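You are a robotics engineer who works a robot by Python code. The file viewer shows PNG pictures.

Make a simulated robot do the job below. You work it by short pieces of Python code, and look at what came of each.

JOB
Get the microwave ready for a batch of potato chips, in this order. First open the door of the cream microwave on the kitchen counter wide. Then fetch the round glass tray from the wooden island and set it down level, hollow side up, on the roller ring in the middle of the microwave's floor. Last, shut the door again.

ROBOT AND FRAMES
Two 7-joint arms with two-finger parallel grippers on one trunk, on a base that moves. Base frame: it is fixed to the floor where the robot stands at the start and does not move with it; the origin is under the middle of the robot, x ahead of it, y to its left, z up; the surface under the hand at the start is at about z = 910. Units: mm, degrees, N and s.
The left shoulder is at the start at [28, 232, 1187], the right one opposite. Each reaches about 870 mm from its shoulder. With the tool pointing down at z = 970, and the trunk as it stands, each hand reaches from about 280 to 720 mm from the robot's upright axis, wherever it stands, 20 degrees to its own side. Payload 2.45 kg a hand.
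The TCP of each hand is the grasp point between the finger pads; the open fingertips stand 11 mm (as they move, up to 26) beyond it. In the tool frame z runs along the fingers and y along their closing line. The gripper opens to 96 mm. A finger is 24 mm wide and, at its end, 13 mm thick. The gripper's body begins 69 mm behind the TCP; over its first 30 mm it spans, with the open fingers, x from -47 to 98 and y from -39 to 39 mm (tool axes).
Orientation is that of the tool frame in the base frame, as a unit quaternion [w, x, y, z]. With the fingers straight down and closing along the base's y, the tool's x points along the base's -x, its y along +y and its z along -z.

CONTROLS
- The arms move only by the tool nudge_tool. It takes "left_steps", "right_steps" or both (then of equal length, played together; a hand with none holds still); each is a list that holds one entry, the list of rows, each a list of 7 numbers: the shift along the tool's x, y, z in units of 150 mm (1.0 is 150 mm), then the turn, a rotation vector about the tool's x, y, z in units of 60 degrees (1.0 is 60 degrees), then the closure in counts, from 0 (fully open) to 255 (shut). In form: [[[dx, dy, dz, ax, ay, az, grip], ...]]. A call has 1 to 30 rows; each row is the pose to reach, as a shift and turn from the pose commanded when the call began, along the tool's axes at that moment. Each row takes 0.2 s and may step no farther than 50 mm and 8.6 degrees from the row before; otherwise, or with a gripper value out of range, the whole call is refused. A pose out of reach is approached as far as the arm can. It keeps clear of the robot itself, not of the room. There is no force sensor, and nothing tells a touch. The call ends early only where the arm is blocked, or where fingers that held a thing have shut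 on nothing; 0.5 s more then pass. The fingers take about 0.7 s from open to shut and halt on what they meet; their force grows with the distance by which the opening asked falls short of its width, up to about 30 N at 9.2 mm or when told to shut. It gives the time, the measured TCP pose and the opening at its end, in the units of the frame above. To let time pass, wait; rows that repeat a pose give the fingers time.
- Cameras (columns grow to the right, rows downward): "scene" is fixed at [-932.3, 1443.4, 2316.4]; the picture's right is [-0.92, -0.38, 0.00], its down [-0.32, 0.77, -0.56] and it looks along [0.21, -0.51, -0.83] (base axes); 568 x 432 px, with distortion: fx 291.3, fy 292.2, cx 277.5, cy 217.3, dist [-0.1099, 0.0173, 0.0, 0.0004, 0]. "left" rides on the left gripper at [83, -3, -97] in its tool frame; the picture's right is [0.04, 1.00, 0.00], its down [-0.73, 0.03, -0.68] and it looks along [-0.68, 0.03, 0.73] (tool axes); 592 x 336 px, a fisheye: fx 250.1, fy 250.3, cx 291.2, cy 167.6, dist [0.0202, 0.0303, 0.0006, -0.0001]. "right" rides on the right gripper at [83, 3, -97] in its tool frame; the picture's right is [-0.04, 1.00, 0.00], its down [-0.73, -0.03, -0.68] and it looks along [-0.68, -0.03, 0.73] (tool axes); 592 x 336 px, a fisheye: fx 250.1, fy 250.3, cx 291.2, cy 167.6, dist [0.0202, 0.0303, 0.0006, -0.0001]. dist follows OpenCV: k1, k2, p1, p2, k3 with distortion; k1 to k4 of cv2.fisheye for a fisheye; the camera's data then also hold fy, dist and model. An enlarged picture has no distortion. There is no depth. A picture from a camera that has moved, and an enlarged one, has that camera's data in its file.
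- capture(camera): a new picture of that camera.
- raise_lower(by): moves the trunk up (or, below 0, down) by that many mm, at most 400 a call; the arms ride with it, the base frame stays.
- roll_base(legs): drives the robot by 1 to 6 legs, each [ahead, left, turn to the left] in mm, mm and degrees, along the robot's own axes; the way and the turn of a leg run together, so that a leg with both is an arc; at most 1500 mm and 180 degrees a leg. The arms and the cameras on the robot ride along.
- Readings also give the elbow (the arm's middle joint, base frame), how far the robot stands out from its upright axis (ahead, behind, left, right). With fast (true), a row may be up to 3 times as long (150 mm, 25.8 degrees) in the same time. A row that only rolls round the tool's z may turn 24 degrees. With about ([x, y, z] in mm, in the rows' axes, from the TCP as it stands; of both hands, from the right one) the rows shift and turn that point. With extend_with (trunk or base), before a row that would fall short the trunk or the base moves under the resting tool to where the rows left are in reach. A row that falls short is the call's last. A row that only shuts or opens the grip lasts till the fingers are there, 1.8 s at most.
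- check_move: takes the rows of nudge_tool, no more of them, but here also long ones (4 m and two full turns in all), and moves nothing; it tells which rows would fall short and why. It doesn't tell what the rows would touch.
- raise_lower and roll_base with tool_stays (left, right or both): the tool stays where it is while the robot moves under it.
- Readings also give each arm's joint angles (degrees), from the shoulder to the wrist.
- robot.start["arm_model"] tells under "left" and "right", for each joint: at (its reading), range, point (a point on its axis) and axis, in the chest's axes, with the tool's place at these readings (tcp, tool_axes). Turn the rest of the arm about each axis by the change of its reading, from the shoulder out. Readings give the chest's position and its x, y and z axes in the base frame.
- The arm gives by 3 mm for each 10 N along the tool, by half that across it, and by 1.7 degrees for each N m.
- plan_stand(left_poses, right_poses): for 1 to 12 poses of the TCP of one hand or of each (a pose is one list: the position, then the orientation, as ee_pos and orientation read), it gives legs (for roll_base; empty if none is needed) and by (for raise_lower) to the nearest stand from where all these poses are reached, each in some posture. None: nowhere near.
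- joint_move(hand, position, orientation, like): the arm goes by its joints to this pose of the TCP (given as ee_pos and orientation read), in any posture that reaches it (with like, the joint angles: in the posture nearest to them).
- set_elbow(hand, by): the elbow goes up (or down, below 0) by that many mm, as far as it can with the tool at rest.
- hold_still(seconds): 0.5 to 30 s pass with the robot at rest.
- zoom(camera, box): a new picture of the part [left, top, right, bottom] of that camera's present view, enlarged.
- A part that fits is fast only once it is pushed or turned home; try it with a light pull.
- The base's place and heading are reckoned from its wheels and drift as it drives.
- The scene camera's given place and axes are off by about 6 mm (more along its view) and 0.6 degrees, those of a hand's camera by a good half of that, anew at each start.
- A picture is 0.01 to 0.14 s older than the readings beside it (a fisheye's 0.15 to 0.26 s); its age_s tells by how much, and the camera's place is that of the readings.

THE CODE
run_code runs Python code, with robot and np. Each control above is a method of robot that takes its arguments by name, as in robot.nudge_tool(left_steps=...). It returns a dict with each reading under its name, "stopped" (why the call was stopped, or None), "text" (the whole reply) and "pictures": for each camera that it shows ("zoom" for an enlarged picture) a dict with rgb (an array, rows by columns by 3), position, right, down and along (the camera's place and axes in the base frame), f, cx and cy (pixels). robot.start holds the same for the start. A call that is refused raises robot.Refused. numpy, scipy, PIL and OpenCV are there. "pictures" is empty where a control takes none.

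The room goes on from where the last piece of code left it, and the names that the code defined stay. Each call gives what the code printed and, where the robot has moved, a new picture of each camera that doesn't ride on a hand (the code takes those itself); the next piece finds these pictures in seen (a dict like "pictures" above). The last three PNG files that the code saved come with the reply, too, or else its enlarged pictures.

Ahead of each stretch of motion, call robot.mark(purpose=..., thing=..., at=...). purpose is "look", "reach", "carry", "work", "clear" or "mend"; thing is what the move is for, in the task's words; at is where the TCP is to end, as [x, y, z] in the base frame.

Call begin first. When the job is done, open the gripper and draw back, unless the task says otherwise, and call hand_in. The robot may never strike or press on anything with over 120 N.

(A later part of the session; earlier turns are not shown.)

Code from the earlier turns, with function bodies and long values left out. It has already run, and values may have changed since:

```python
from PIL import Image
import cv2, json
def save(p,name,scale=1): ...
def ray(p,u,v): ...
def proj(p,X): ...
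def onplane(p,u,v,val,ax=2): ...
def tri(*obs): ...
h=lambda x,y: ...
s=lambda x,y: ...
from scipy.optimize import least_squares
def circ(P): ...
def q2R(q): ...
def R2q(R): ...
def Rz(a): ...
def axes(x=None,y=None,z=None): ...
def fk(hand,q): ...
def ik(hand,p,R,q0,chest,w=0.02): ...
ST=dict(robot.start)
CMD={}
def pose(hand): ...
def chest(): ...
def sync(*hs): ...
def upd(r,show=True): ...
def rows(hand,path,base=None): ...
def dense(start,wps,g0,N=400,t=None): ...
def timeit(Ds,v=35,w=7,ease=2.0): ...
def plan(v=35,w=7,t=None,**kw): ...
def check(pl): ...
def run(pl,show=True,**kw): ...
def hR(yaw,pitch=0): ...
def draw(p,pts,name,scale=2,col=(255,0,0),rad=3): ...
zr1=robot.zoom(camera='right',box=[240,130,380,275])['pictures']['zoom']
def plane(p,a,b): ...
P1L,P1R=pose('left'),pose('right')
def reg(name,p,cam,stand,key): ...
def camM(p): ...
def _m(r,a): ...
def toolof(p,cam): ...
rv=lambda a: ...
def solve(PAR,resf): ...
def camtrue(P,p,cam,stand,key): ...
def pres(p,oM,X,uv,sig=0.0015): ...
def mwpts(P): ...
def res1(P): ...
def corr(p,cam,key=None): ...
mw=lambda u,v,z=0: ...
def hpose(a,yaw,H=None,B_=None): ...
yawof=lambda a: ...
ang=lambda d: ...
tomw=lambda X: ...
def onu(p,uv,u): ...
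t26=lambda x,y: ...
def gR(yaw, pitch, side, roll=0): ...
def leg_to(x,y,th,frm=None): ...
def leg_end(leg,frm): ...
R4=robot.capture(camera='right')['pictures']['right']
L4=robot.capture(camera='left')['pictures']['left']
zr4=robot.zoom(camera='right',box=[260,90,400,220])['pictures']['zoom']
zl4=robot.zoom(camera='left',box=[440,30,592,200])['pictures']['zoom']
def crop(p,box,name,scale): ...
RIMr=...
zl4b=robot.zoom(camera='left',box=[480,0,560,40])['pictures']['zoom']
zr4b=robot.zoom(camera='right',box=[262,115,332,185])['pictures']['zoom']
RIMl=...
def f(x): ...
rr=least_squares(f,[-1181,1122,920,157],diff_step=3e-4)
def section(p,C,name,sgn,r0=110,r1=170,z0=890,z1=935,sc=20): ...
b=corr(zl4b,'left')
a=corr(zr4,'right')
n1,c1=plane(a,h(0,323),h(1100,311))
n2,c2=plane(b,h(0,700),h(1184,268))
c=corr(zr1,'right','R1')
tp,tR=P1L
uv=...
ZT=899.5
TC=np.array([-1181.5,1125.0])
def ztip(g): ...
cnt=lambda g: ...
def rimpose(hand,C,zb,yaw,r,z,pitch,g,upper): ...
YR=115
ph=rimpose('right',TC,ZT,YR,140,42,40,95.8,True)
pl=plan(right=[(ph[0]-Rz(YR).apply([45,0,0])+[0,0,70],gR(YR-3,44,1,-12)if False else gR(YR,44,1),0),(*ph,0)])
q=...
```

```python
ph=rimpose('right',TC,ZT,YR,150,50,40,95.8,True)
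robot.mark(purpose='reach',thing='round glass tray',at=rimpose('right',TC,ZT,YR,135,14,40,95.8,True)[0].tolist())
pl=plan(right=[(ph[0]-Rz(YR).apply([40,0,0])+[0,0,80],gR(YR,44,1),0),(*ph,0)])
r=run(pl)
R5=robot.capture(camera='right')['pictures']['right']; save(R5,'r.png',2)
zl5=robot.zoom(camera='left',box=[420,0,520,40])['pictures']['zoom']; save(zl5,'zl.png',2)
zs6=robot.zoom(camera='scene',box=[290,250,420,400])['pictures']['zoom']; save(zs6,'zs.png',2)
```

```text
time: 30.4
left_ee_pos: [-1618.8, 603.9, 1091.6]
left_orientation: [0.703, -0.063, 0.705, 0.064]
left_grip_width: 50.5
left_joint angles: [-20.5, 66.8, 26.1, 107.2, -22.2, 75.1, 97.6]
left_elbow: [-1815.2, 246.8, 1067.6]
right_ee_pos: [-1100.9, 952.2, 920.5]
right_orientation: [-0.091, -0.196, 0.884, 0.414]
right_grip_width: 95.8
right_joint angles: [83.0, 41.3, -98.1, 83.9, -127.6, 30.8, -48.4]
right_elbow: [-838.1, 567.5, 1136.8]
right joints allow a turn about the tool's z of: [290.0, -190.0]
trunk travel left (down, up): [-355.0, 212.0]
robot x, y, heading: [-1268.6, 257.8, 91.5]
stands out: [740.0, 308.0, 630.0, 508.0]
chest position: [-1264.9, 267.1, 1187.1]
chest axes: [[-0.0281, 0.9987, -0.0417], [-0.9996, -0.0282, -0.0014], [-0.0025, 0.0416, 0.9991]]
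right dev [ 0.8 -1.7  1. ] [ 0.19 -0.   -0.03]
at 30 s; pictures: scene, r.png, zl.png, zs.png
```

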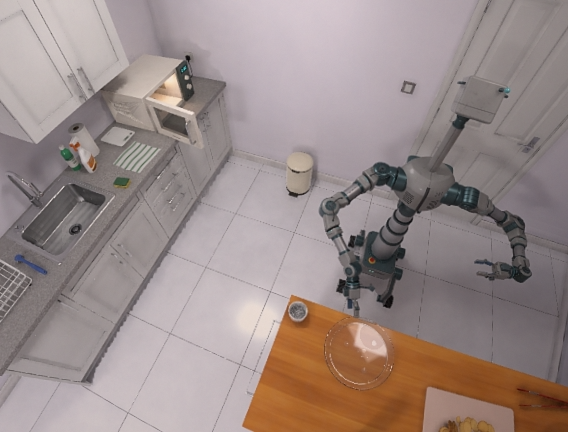

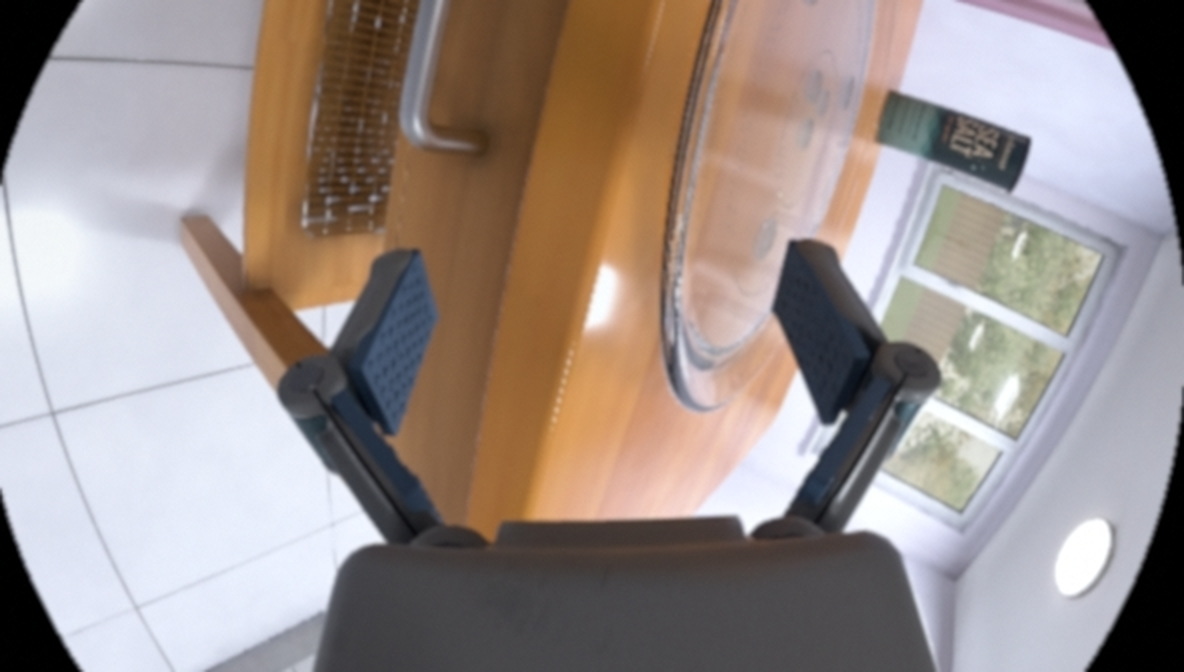

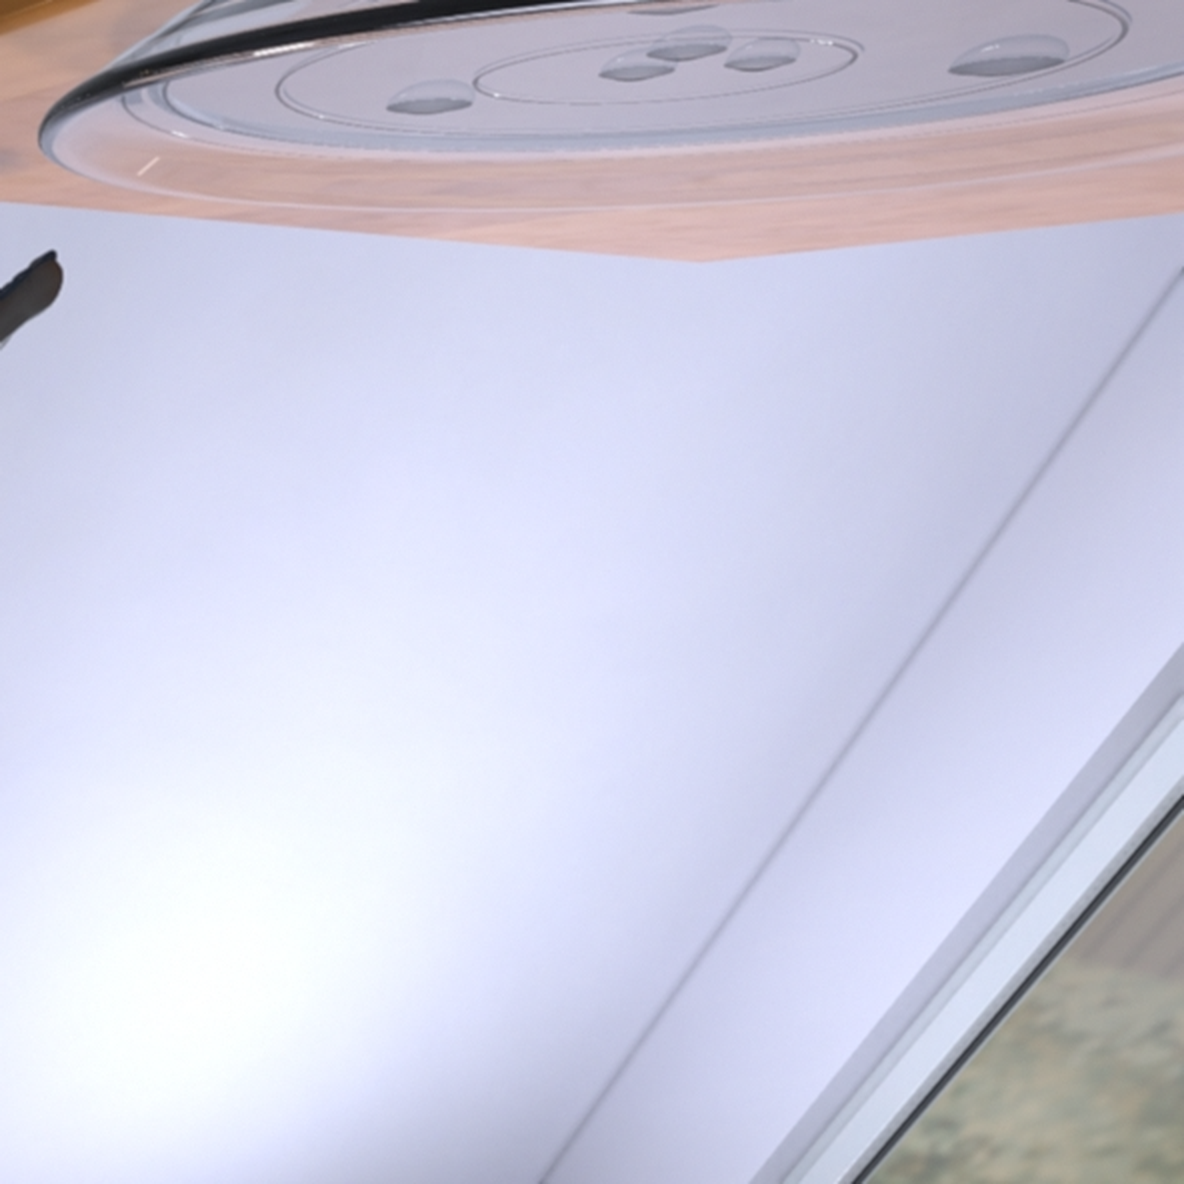

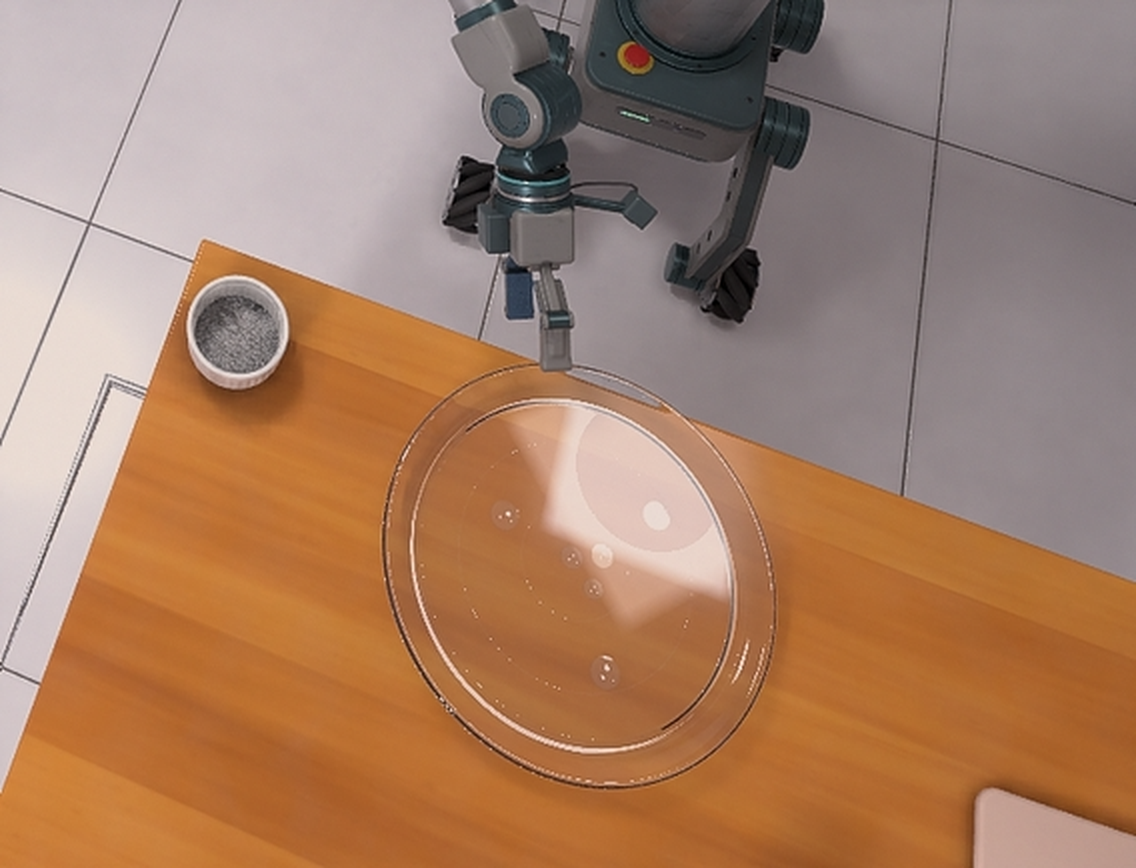

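```python
def virt(ps,target,f,W=1200,Hh=800):
    if isinstance(ps,dict): ps=[ps]
    o=np.array(ps[0]['position']); al=np.array(target,float)-o; al/=np.linalg.norm(al); rt=np.cross(al,[0,0,1]); rt/=np.linalg.norm(rt); dn=np.cross(al,rt)
    u,v=np.meshgrid(np.arange(W)-W/2,np.arange(Hh)-Hh/2); D=al+u.reshape(-1,1)/f*rt+v.reshape(-1,1)/f*dn
    im=np.zeros((Hh,W,3),np.uint8)
    for p in ps:
        q=dict(p); q.update({k:ps[0][k] for k in ('position','right','down','along')})
        U=proj(q,o+D*300).reshape(Hh,W,2).astype(np.float32); src=np.asarray(p['rgb']).astype(np.uint8)
        m=(U[...,0]>1)&(U[...,0]<src.shape[1]-2)&(U[...,1]>1)&(U[...,1]<src.shape[0]-2)&((D@q['along']).reshape(Hh,W)>0)
        im[m]=cv2.remap(src,U[...,0],U[...,1],cv2.INTER_CUBIC)[m]
    return dict(rgb=im,position=o,right=rt,down=dn,along=al,f=f,cx=W/2,cy=Hh/2)
def Z(cam,box): return corr(robot.zoom(camera=cam,box=box)['pictures']['zoom'],cam)
def ring(C,r,z,n=120): t=np.linspace(0,2*np.pi,n,endpoint=False); return np.stack([C[0]+r*np.cos(t),C[1]+r*np.sin(t),0*t+z],1)
w5=[Z('right',[440,30,592,200]),Z('right',[290,0,440,210]),Z('right',[310,140,385,215])]
v5=virt(w5,[*TC,905],900,1400,700)
draw(v5,np.vstack([ring(TC,159.5,918),ring(TC,136,ZT),[[x,966.5,ZT] for x in range(-1400,-900,10)]]),'v.png',1,rad=1)
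v5b=virt(w5,[TC[0]+125,TC[1]-70,905],3200,1200,800)
draw(v5b,np.vstack([ring(TC,159.5,918,240),ring(TC,136,ZT,240)]),'v2.png',1,rad=2)
print(v5['position'])
```

```text
[-1140.2     851.413   979.483]
at 30 s; pictures: v.png, v2.png
```

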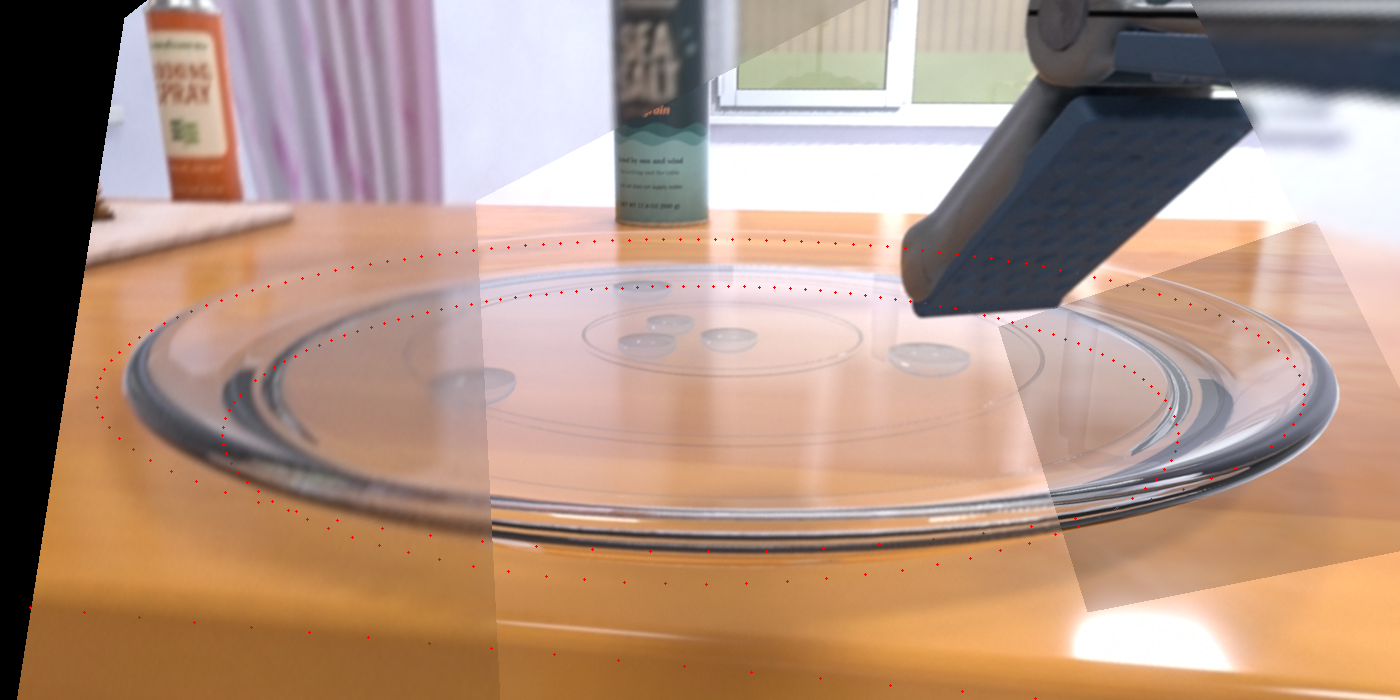

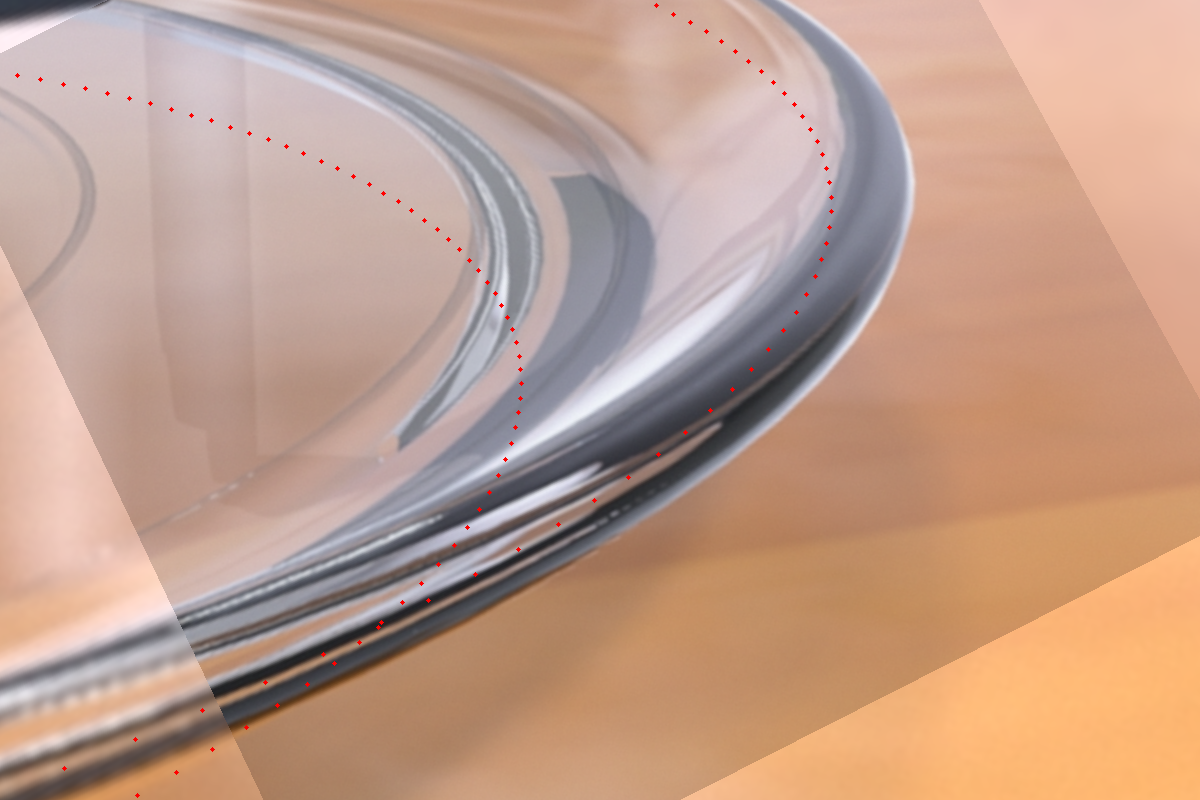

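```python
def rimdist(p,uv,C,Rc,nrm=(0,0,1)):
    nrm=np.array(nrm,float); nrm/=np.linalg.norm(nrm); e1=np.cross([0,1,0],nrm); e1/=np.linalg.norm(e1); e2=np.cross(nrm,e1)
    o,d=ray(p,*uv); X=o+d*((C-o)@nrm)/(d@nrm)
    from scipy.optimize import minimize_scalar
    g=lambda t:np.linalg.norm(np.cross(C+Rc*(np.cos(t)*e1+np.sin(t)*e2)-o,d))**2
    ts=np.linspace(0,2*np.pi,360); P=C+Rc*(np.cos(ts)[:,None]*e1+np.sin(ts)[:,None]*e2); t0=ts[np.linalg.norm(np.cross(P-o,d),axis=1).argmin()]
    m=minimize_scalar(g,bounds=(t0-.03,t0+.03),method='bounded',options=dict(xatol=1e-9))
    return np.sqrt(m.fun)*np.sign(np.linalg.norm(X-C)-Rc)
sil=[(v5,(123,383)),(v5,(143,342)),(v5,(150,428)),(v5,(215,467)),(v5,(200,303)),(v5,(530,233)),(v5,(850,234)),(v5,(1130,270)),(v5b,(914,180)),(v5b,(872,68)),(v5b,(790,0)),(v5b,(870,320)),(v5b,(750,450)),(v5b,(620,537))]
for Ro in (157.5,159.5,161.5):
    rr=least_squares(lambda x:[rimdist(p,uv,np.r_[TC,918]+x,Ro-2.5)-2.5 for p,uv in sil],[5,0,1.],diff_step=None); print(Ro,np.r_[TC,918]+rr.x,np.round(rr.fun,1))
zl5b=Z('left',[400,0,520,30]); zl5c=Z('left',[480,0,560,40]); save(zl5b,'zl.png',2)
tp,tR=pose('right'); tips=[tp+tR.apply([sx*11.5,47.9+1.5,10.7]) for sx in (1,-1)]; print(tips)
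v6=virt([Z('left',[440,30,592,200]),zl5c,zl5b],[*(TC+[30,-40]),915],2800,1500,600)
draw(v6,np.vstack([ring(TC,159.5,918),tips]),'v.png',1,rad=1)
```

```text
157.5 [-1173.93   1121.872   920.926] [ 0.2 -0.3 -0.3 -0.4  0.2  1.8 -0.2 -0.3 -0.2 -0.4 -0.5  0.3  0.7  0.5]
159.5 [-1174.355  1125.288   920.198] [ 0.1 -0.3 -0.3 -0.4  0.2  1.8 -0.2 -0.3 -0.3 -0.4 -0.5  0.3  0.7  0.6]
161.5 [-1174.781  1128.703   919.469] [ 0.1 -0.3 -0.3 -0.4  0.2  1.9 -0.1 -0.3 -0.3 -0.4 -0.5  0.3  0.7  0.6]
[array([-1128.187,   983.461,   951.568]), array([-1107.336,   993.169,   951.601])]
at 30 s; pictures: zl.png, v.png
```

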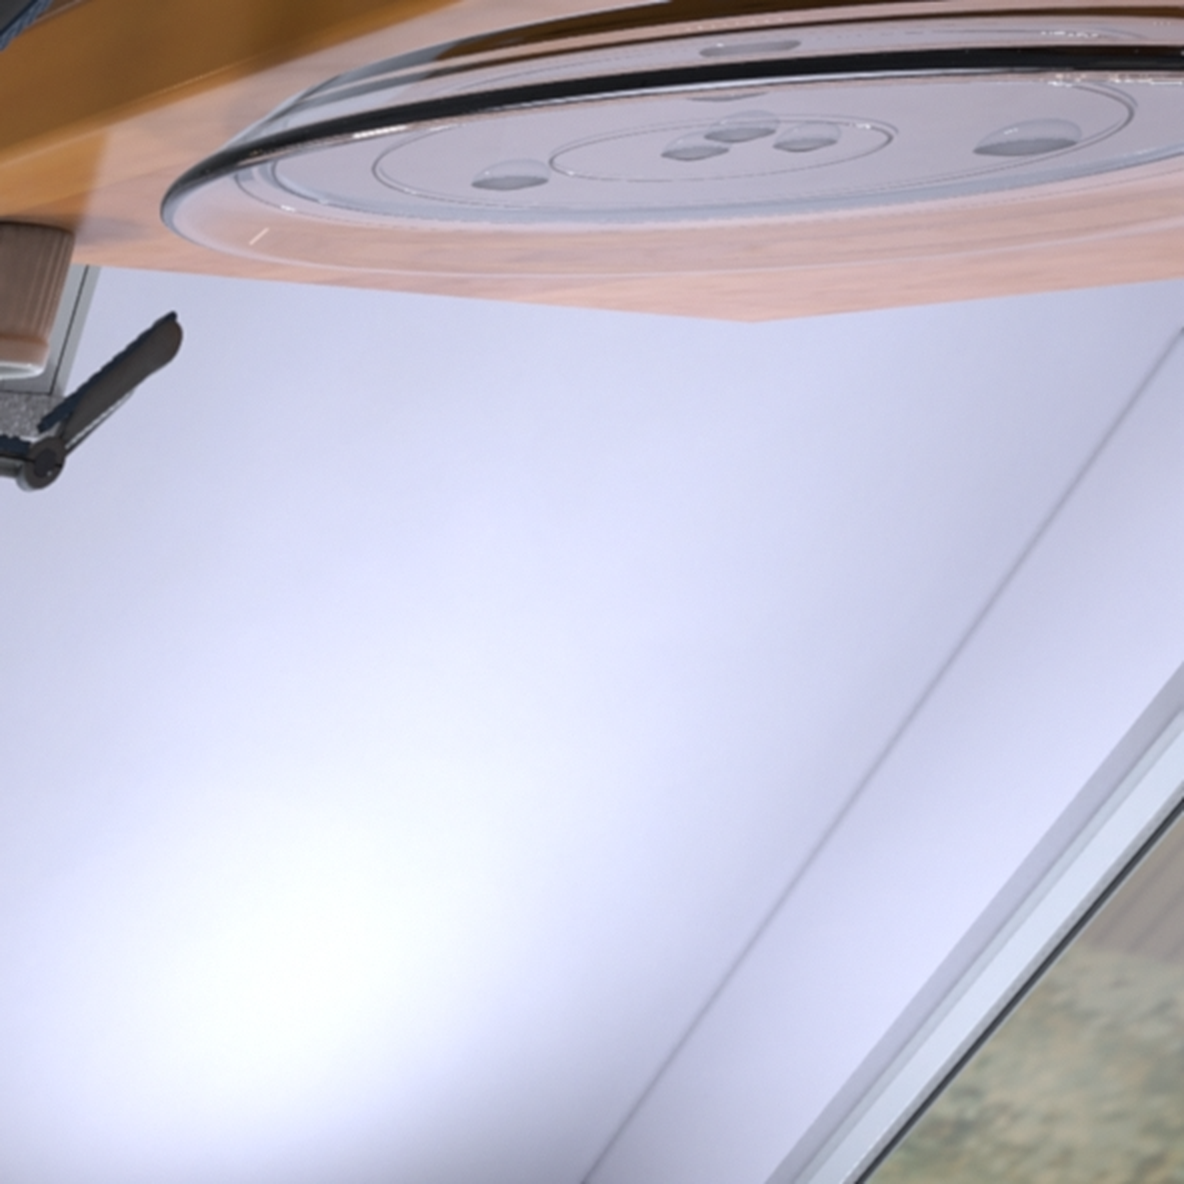

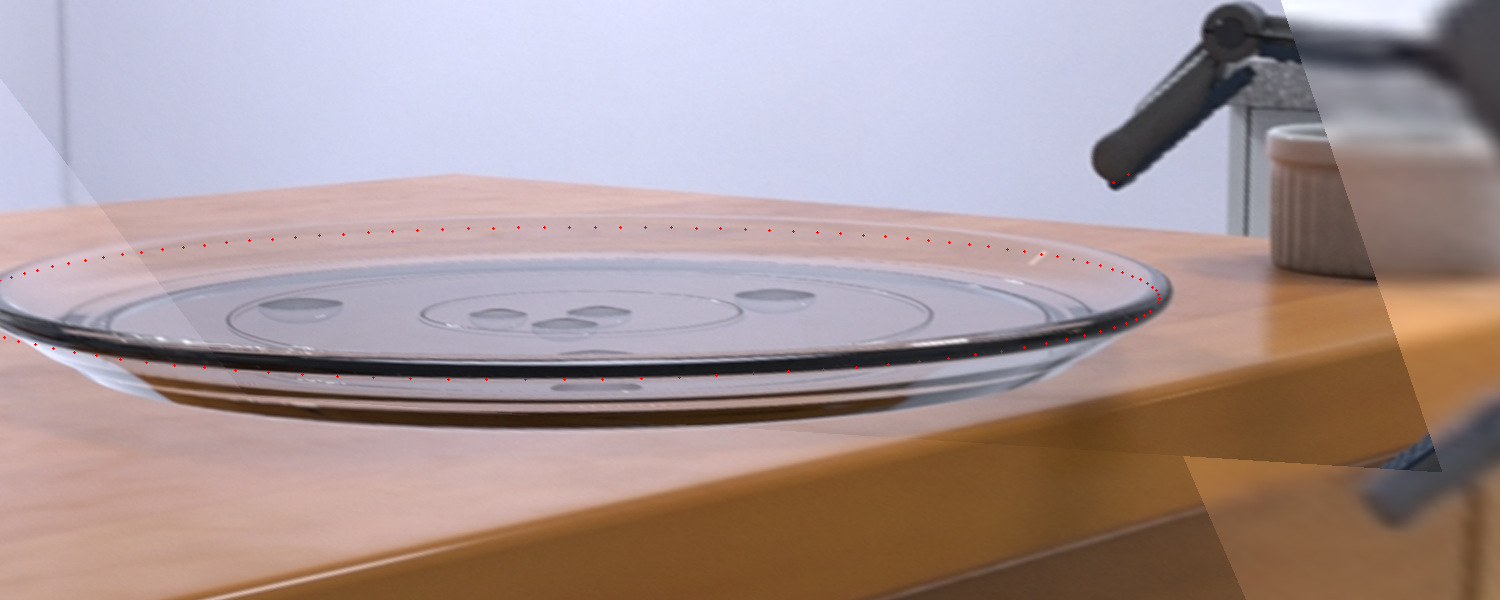

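```python
TC=np.array([-1174.4,1125.3]); ZR=920.2
foot=[(170,405),(300,420),(450,427.5),(600,428.5),(750,423),(900,411),(1010,391)]
rr=least_squares(lambda x:[rimdist(v6,uv,np.r_[TC,900+x[1]],135+x[0]) for uv in foot],[1.,1.]); print('foot',rr.x+[135,900],rr.fun.round(1))
rimc=[(40,331),(150,351),(300,364),(450,371),(600,372),(750,368),(900,358),(1050,340),(1140,315)]
rr=least_squares(lambda x:[rimdist(v6,uv,np.r_[TC,920+x[1]],157+x[0]) for uv in rimc],[1.,1.]); print('bead',rr.x+[157,920],rr.fun.round(1))
print('bumps top',tri((v5,929,354),(v6,775,295)),tri((v5,646,342),(v6,565,324)),tri((v5,729,337),(v6,600,311)),tri((v5,670,322),(v6,498,314)))
for p,uvs in ((v5,[(582,336),(862,338),(720,376),(720,301)]),(v6,[(419,315),(742,312),(580,339),(580,290)])):
    rr=least_squares(lambda x:[rimdist(p,uv,np.r_[TC,910+x[1]],45+x[0]) for uv in uvs],[1.,1.]); print('deco ring',rr.x+[45,910],rr.fun.round(1))
n1,c1=plane(v5,(0,584),(800,650)); n2,c2=plane(v6,(200,600),(1450,335))
for xx in (-1100,-1200,-1300): print('edge',np.linalg.solve([n1,n2,[1,0,0]],[c1,c2,xx]))
section(zl5c,TC,'sec.png',1); section(zl5b,TC,'sec2.png',-1)
```

```text
foot [140.81  902.772] [ 0.3  0.1 -0.1 -0.1 -0.1  0.2 -0.3]
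bead [157.065 918.309] [-0.2 -0.2 -0.3 -0.   0.   0.1  0.1  0.4  0. ]
bumps top (array([-1112.1,  1110.3,   910.5]), [0.0, 0.0]) (array([-1196. ,  1111.2,   910.6]), [0.0, 0.0]) (array([-1171.9,  1121.9,   910.6]), [0.2, 0.2]) (array([-1193.8,  1139.4,   910.5]), [0.1, 0.1])
deco ring [ 43.989 910.761] [ 0.  -0.5  0.9  1. ]
deco ring [ 44.817 910.615] [ 0.5 -1.2  1.2  0.2]
edge [-1100.      980.868   894.64 ]
edge [-1200.      978.346   895.848]
edge [-1300.      975.824   897.056]
at 30 s; pictures: sec.png, sec2.png
```

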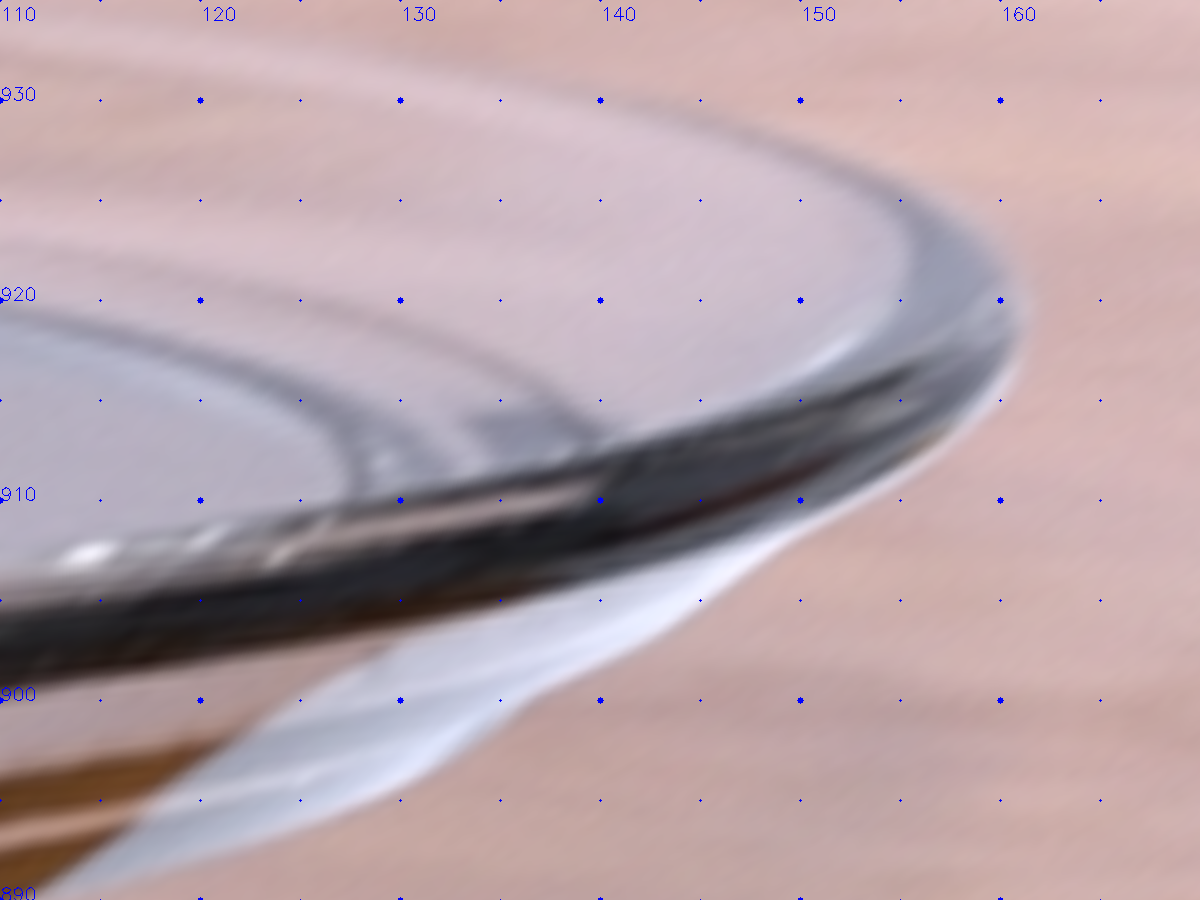

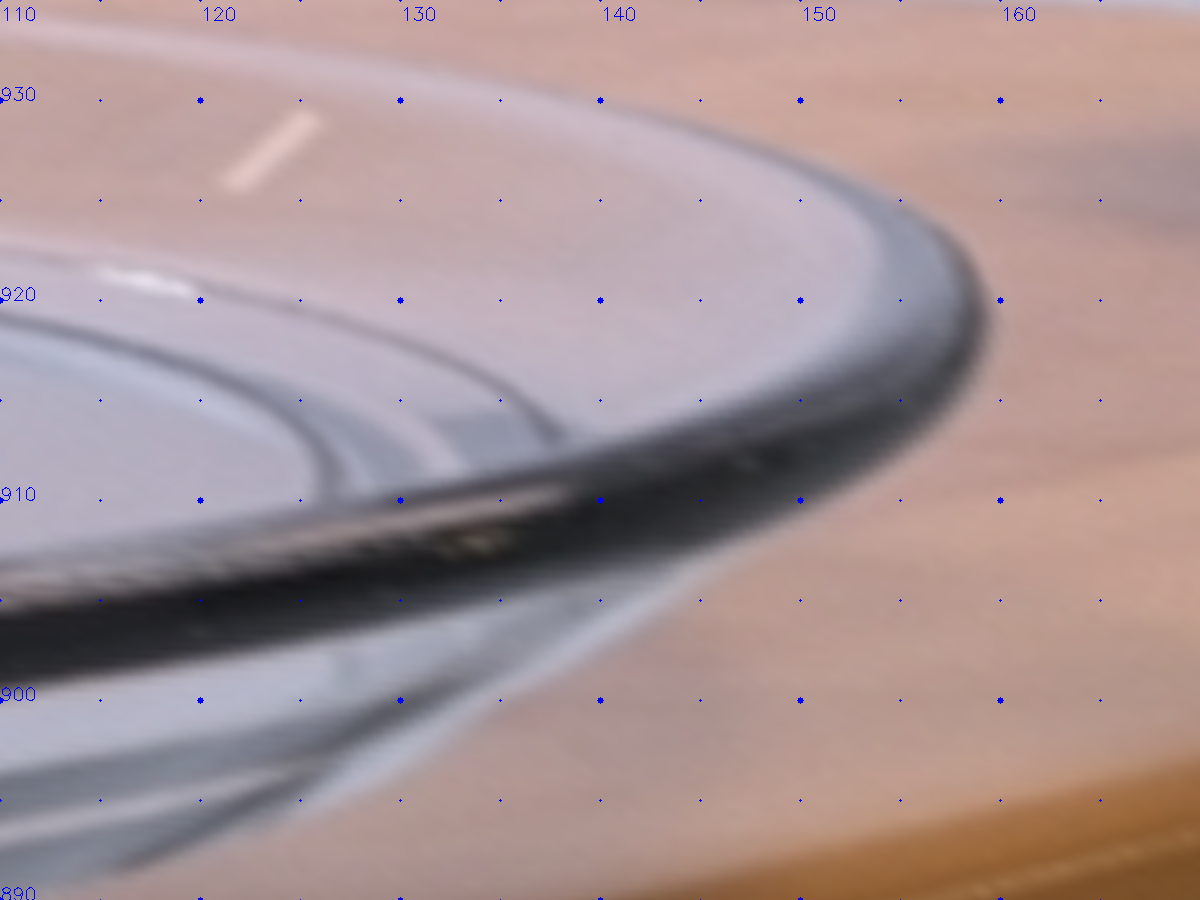

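```python
ZT=902.0
CMD['right']=pose('right')
rp=lambda r_,z_:rimpose('right',TC,ZT,YR,r_,z_-1.2,40,95.8,True)
robot.mark(purpose='reach',thing='round glass tray',at=rp(132,12)[0].tolist())
r=run({'right':[(*rp(a_,b_),0) for a_,b_ in ((145,44),(137,32),(133,20),(132,12))]},False)
w=[Z('right',[440,30,592,200]),Z('right',[330,60,480,230])]
v=virt(w,rp(132,12)[0]+[0,30,35],1100,1200,700); draw(v,ring(TC,157,ZR),'v.png',1,rad=1)
v=virt([Z('left',[440,30,592,200]),Z('left',[400,0,520,30])],[*(TC+[40,-100]),915],3600,1200,600); draw(v,ring(TC,157,ZR-1.7),'v2.png',1,rad=1)
```

```text
right dev [ 0.9  0.9 -1.3] [ 0.04 -0.03 -0.05]
at 32 s; pictures: scene, v.png, v2.png
```

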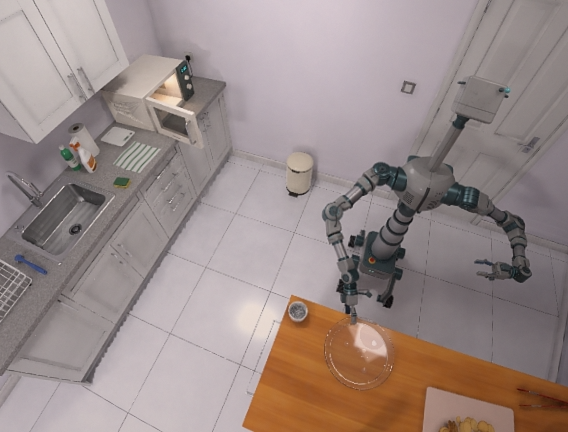

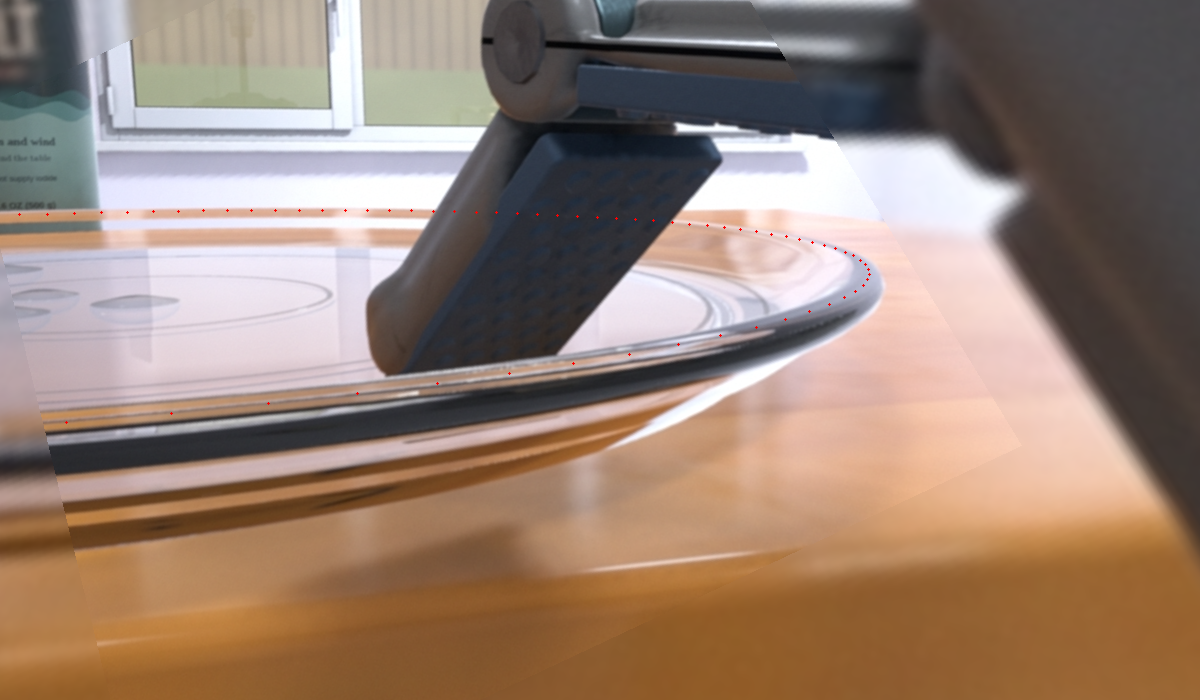

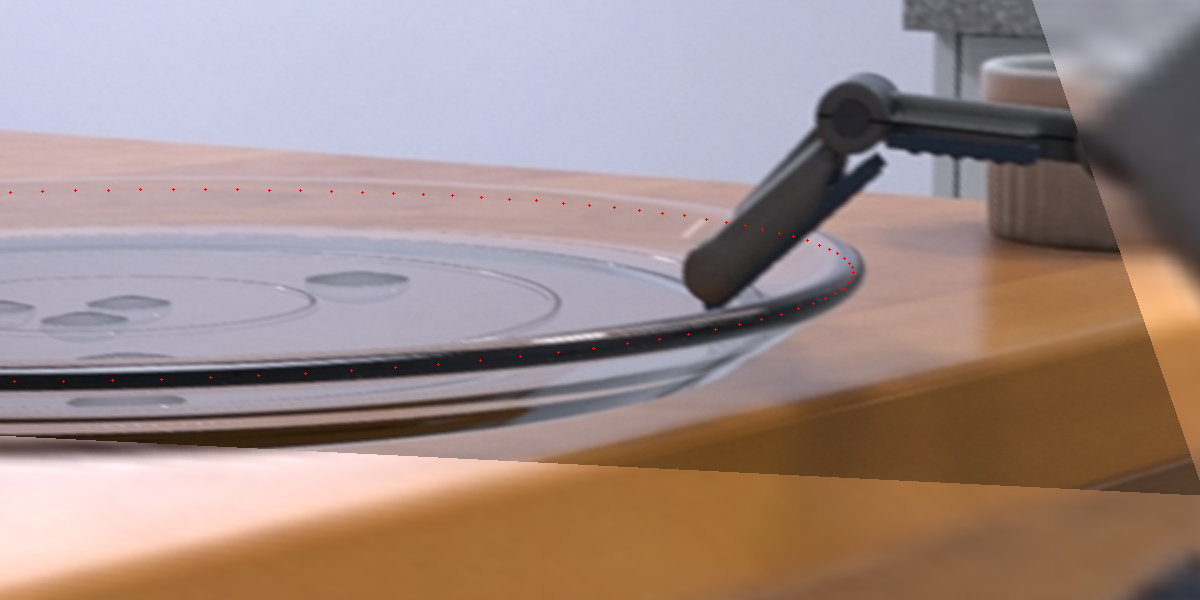

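```python
robot.mark(purpose='work',thing='round glass tray',at=rp(209,12)[0].tolist())
r=run({'right':[(*rp(a_,12),0) for a_ in (136,142,151,163,176,189,199,206,209)]},False)
w7=[Z('right',[440,30,592,200]),Z('right',[330,0,480,120]),Z('right',[330,60,480,230])]
TCg=TC-Rz(YR).apply([68,0,0])[:2]
v7=virt(w7,[*TCg,905],850,1400,500); draw(v7,ring(TCg,157,ZR),'v.png',1,rad=1)
v8=virt([Z('left',[440,30,592,200]),Z('left',[480,0,560,40]),Z('left',[360,0,540,30])],[*TCg,905],2500,1500,500); draw(v8,ring(TCg,157,ZR-1.7),'v2.png',1,rad=1)
zs7=robot.zoom(camera='scene',box=[290,250,420,400])['pictures']['zoom']; save(zs7,'zs.png',2)
```

```text
right dev [-1.2  3.2  2.2] [ 0.3  -0.02  0.06]
at 34 s; pictures: scene, v.png, v2.png, zs.png
```

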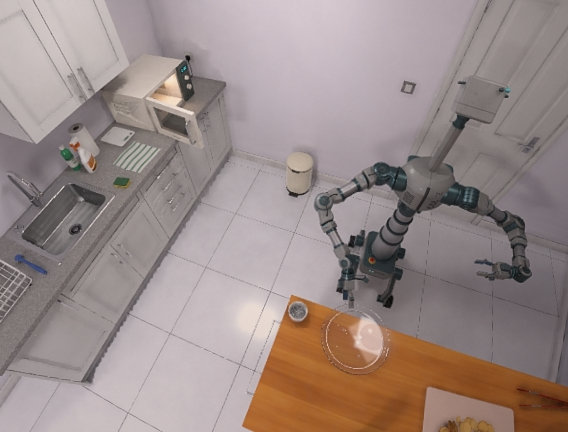

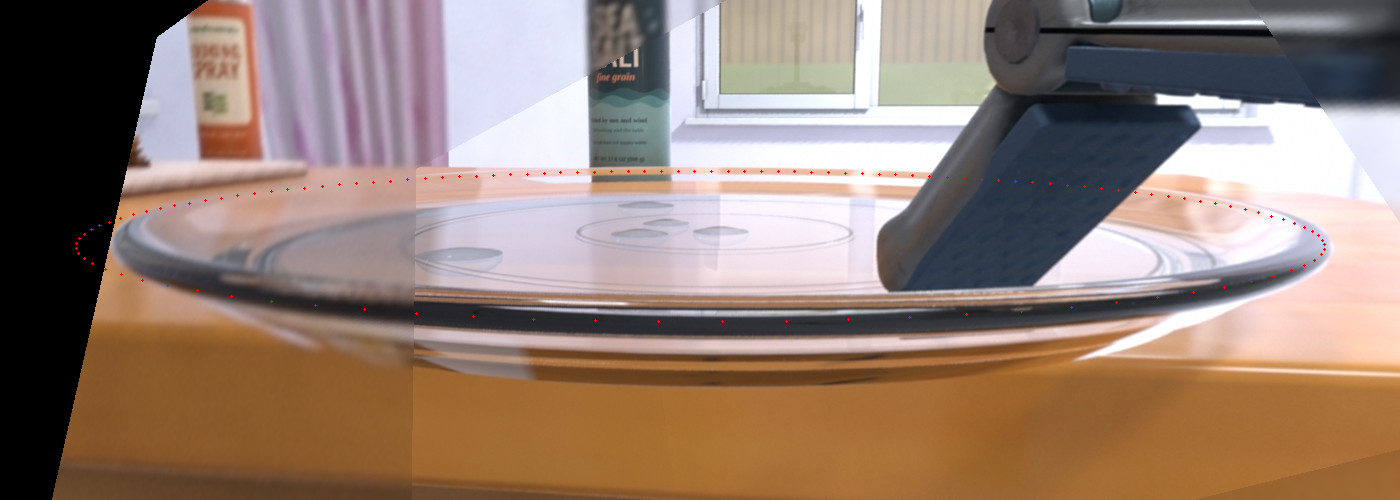

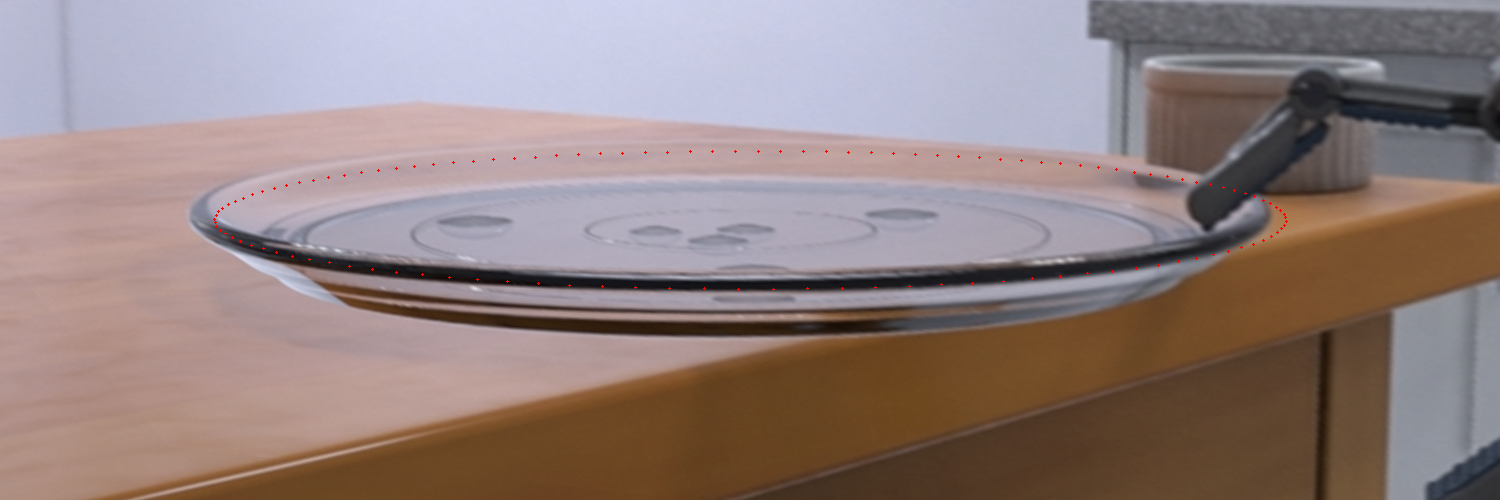

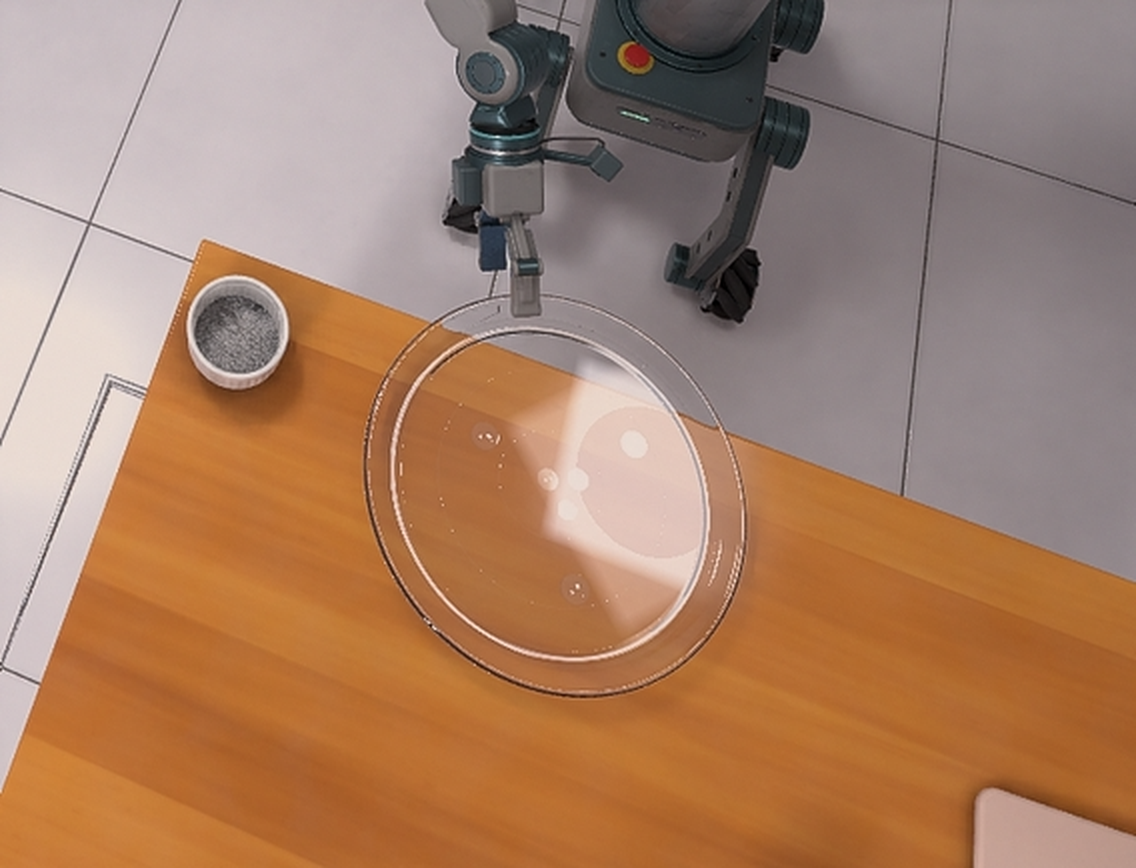

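```python
sil=[(v7,(111,243)),(v7,(1332,245)),(v7,(150,278)),(v7,(1290,281)),(v7,(720,334)),(v7,(500,329)),(v7,(1000,324)),(v7,(1290,215)),(v7,(140,218))]
sil8=[(v8,(188,215)),(v8,(1271,214))]
rr=least_squares(lambda x:[rimdist(p,uv,np.r_[TCg,920]+x[:3],157.3+x[3])-2.5 for p,uv in sil]+[rimdist(p,uv,np.r_[TCg,920]+x[:3],157.3+x[3])-2.5 for p,uv in sil8]+[x[3]*.5],[1,1,1.,0]); print(np.r_[TCg,920,157.3]+rr.x,np.round(rr.fun,1))
TC2=TCg+rr.x[:2]; ZR2=920+rr.x[2]
foot=[(430,363),(530,378),(720,386),(900,381),(1000,371),(1080,358)]
rr=least_squares(lambda x:[rimdist(v7,uv,np.r_[TC2,900+x[1]],135+x[0]) for uv in foot],[1.,1.]); print('foot',rr.x+[135,900],rr.fun.round(1))
c7=corr(zs7,'scene')
cc=circ([onplane(c7,*h(*p),920) for p in ((364,460),(748,530),(590,698),(545,293),(430,628),(700,645),(420,335),(690,375))]); e0,e1=onplane(c7,*h(203,240),902),onplane(c7,*h(1136,580),902)
ed=(e1-e0)/np.linalg.norm(e1-e0); print(cc,'edge distance',abs(np.cross(ed,np.r_[cc[0][:2],902]-e0)[2]))
wz=Z('right',[350,140,420,215]); section(wz,TC2,'sec.png',-1)
```

```text
[-1142.467  1074.163   918.665   157.89 ] [ 0.2  0.2 -0.1 -0.2 -0.1  0.1 -0.3 -0.2 -0.5  0.1  0.2  0.3]
foot [137.217 902.06 ] [-0.7  0.   0.1  0.2  0.2  0.2]
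(array([-1156.841,  1059.436,   159.8  ]), np.float64(1.9798062241881667)) edge distance 99.22702947479905
at 34 s; pictures: sec.png
```

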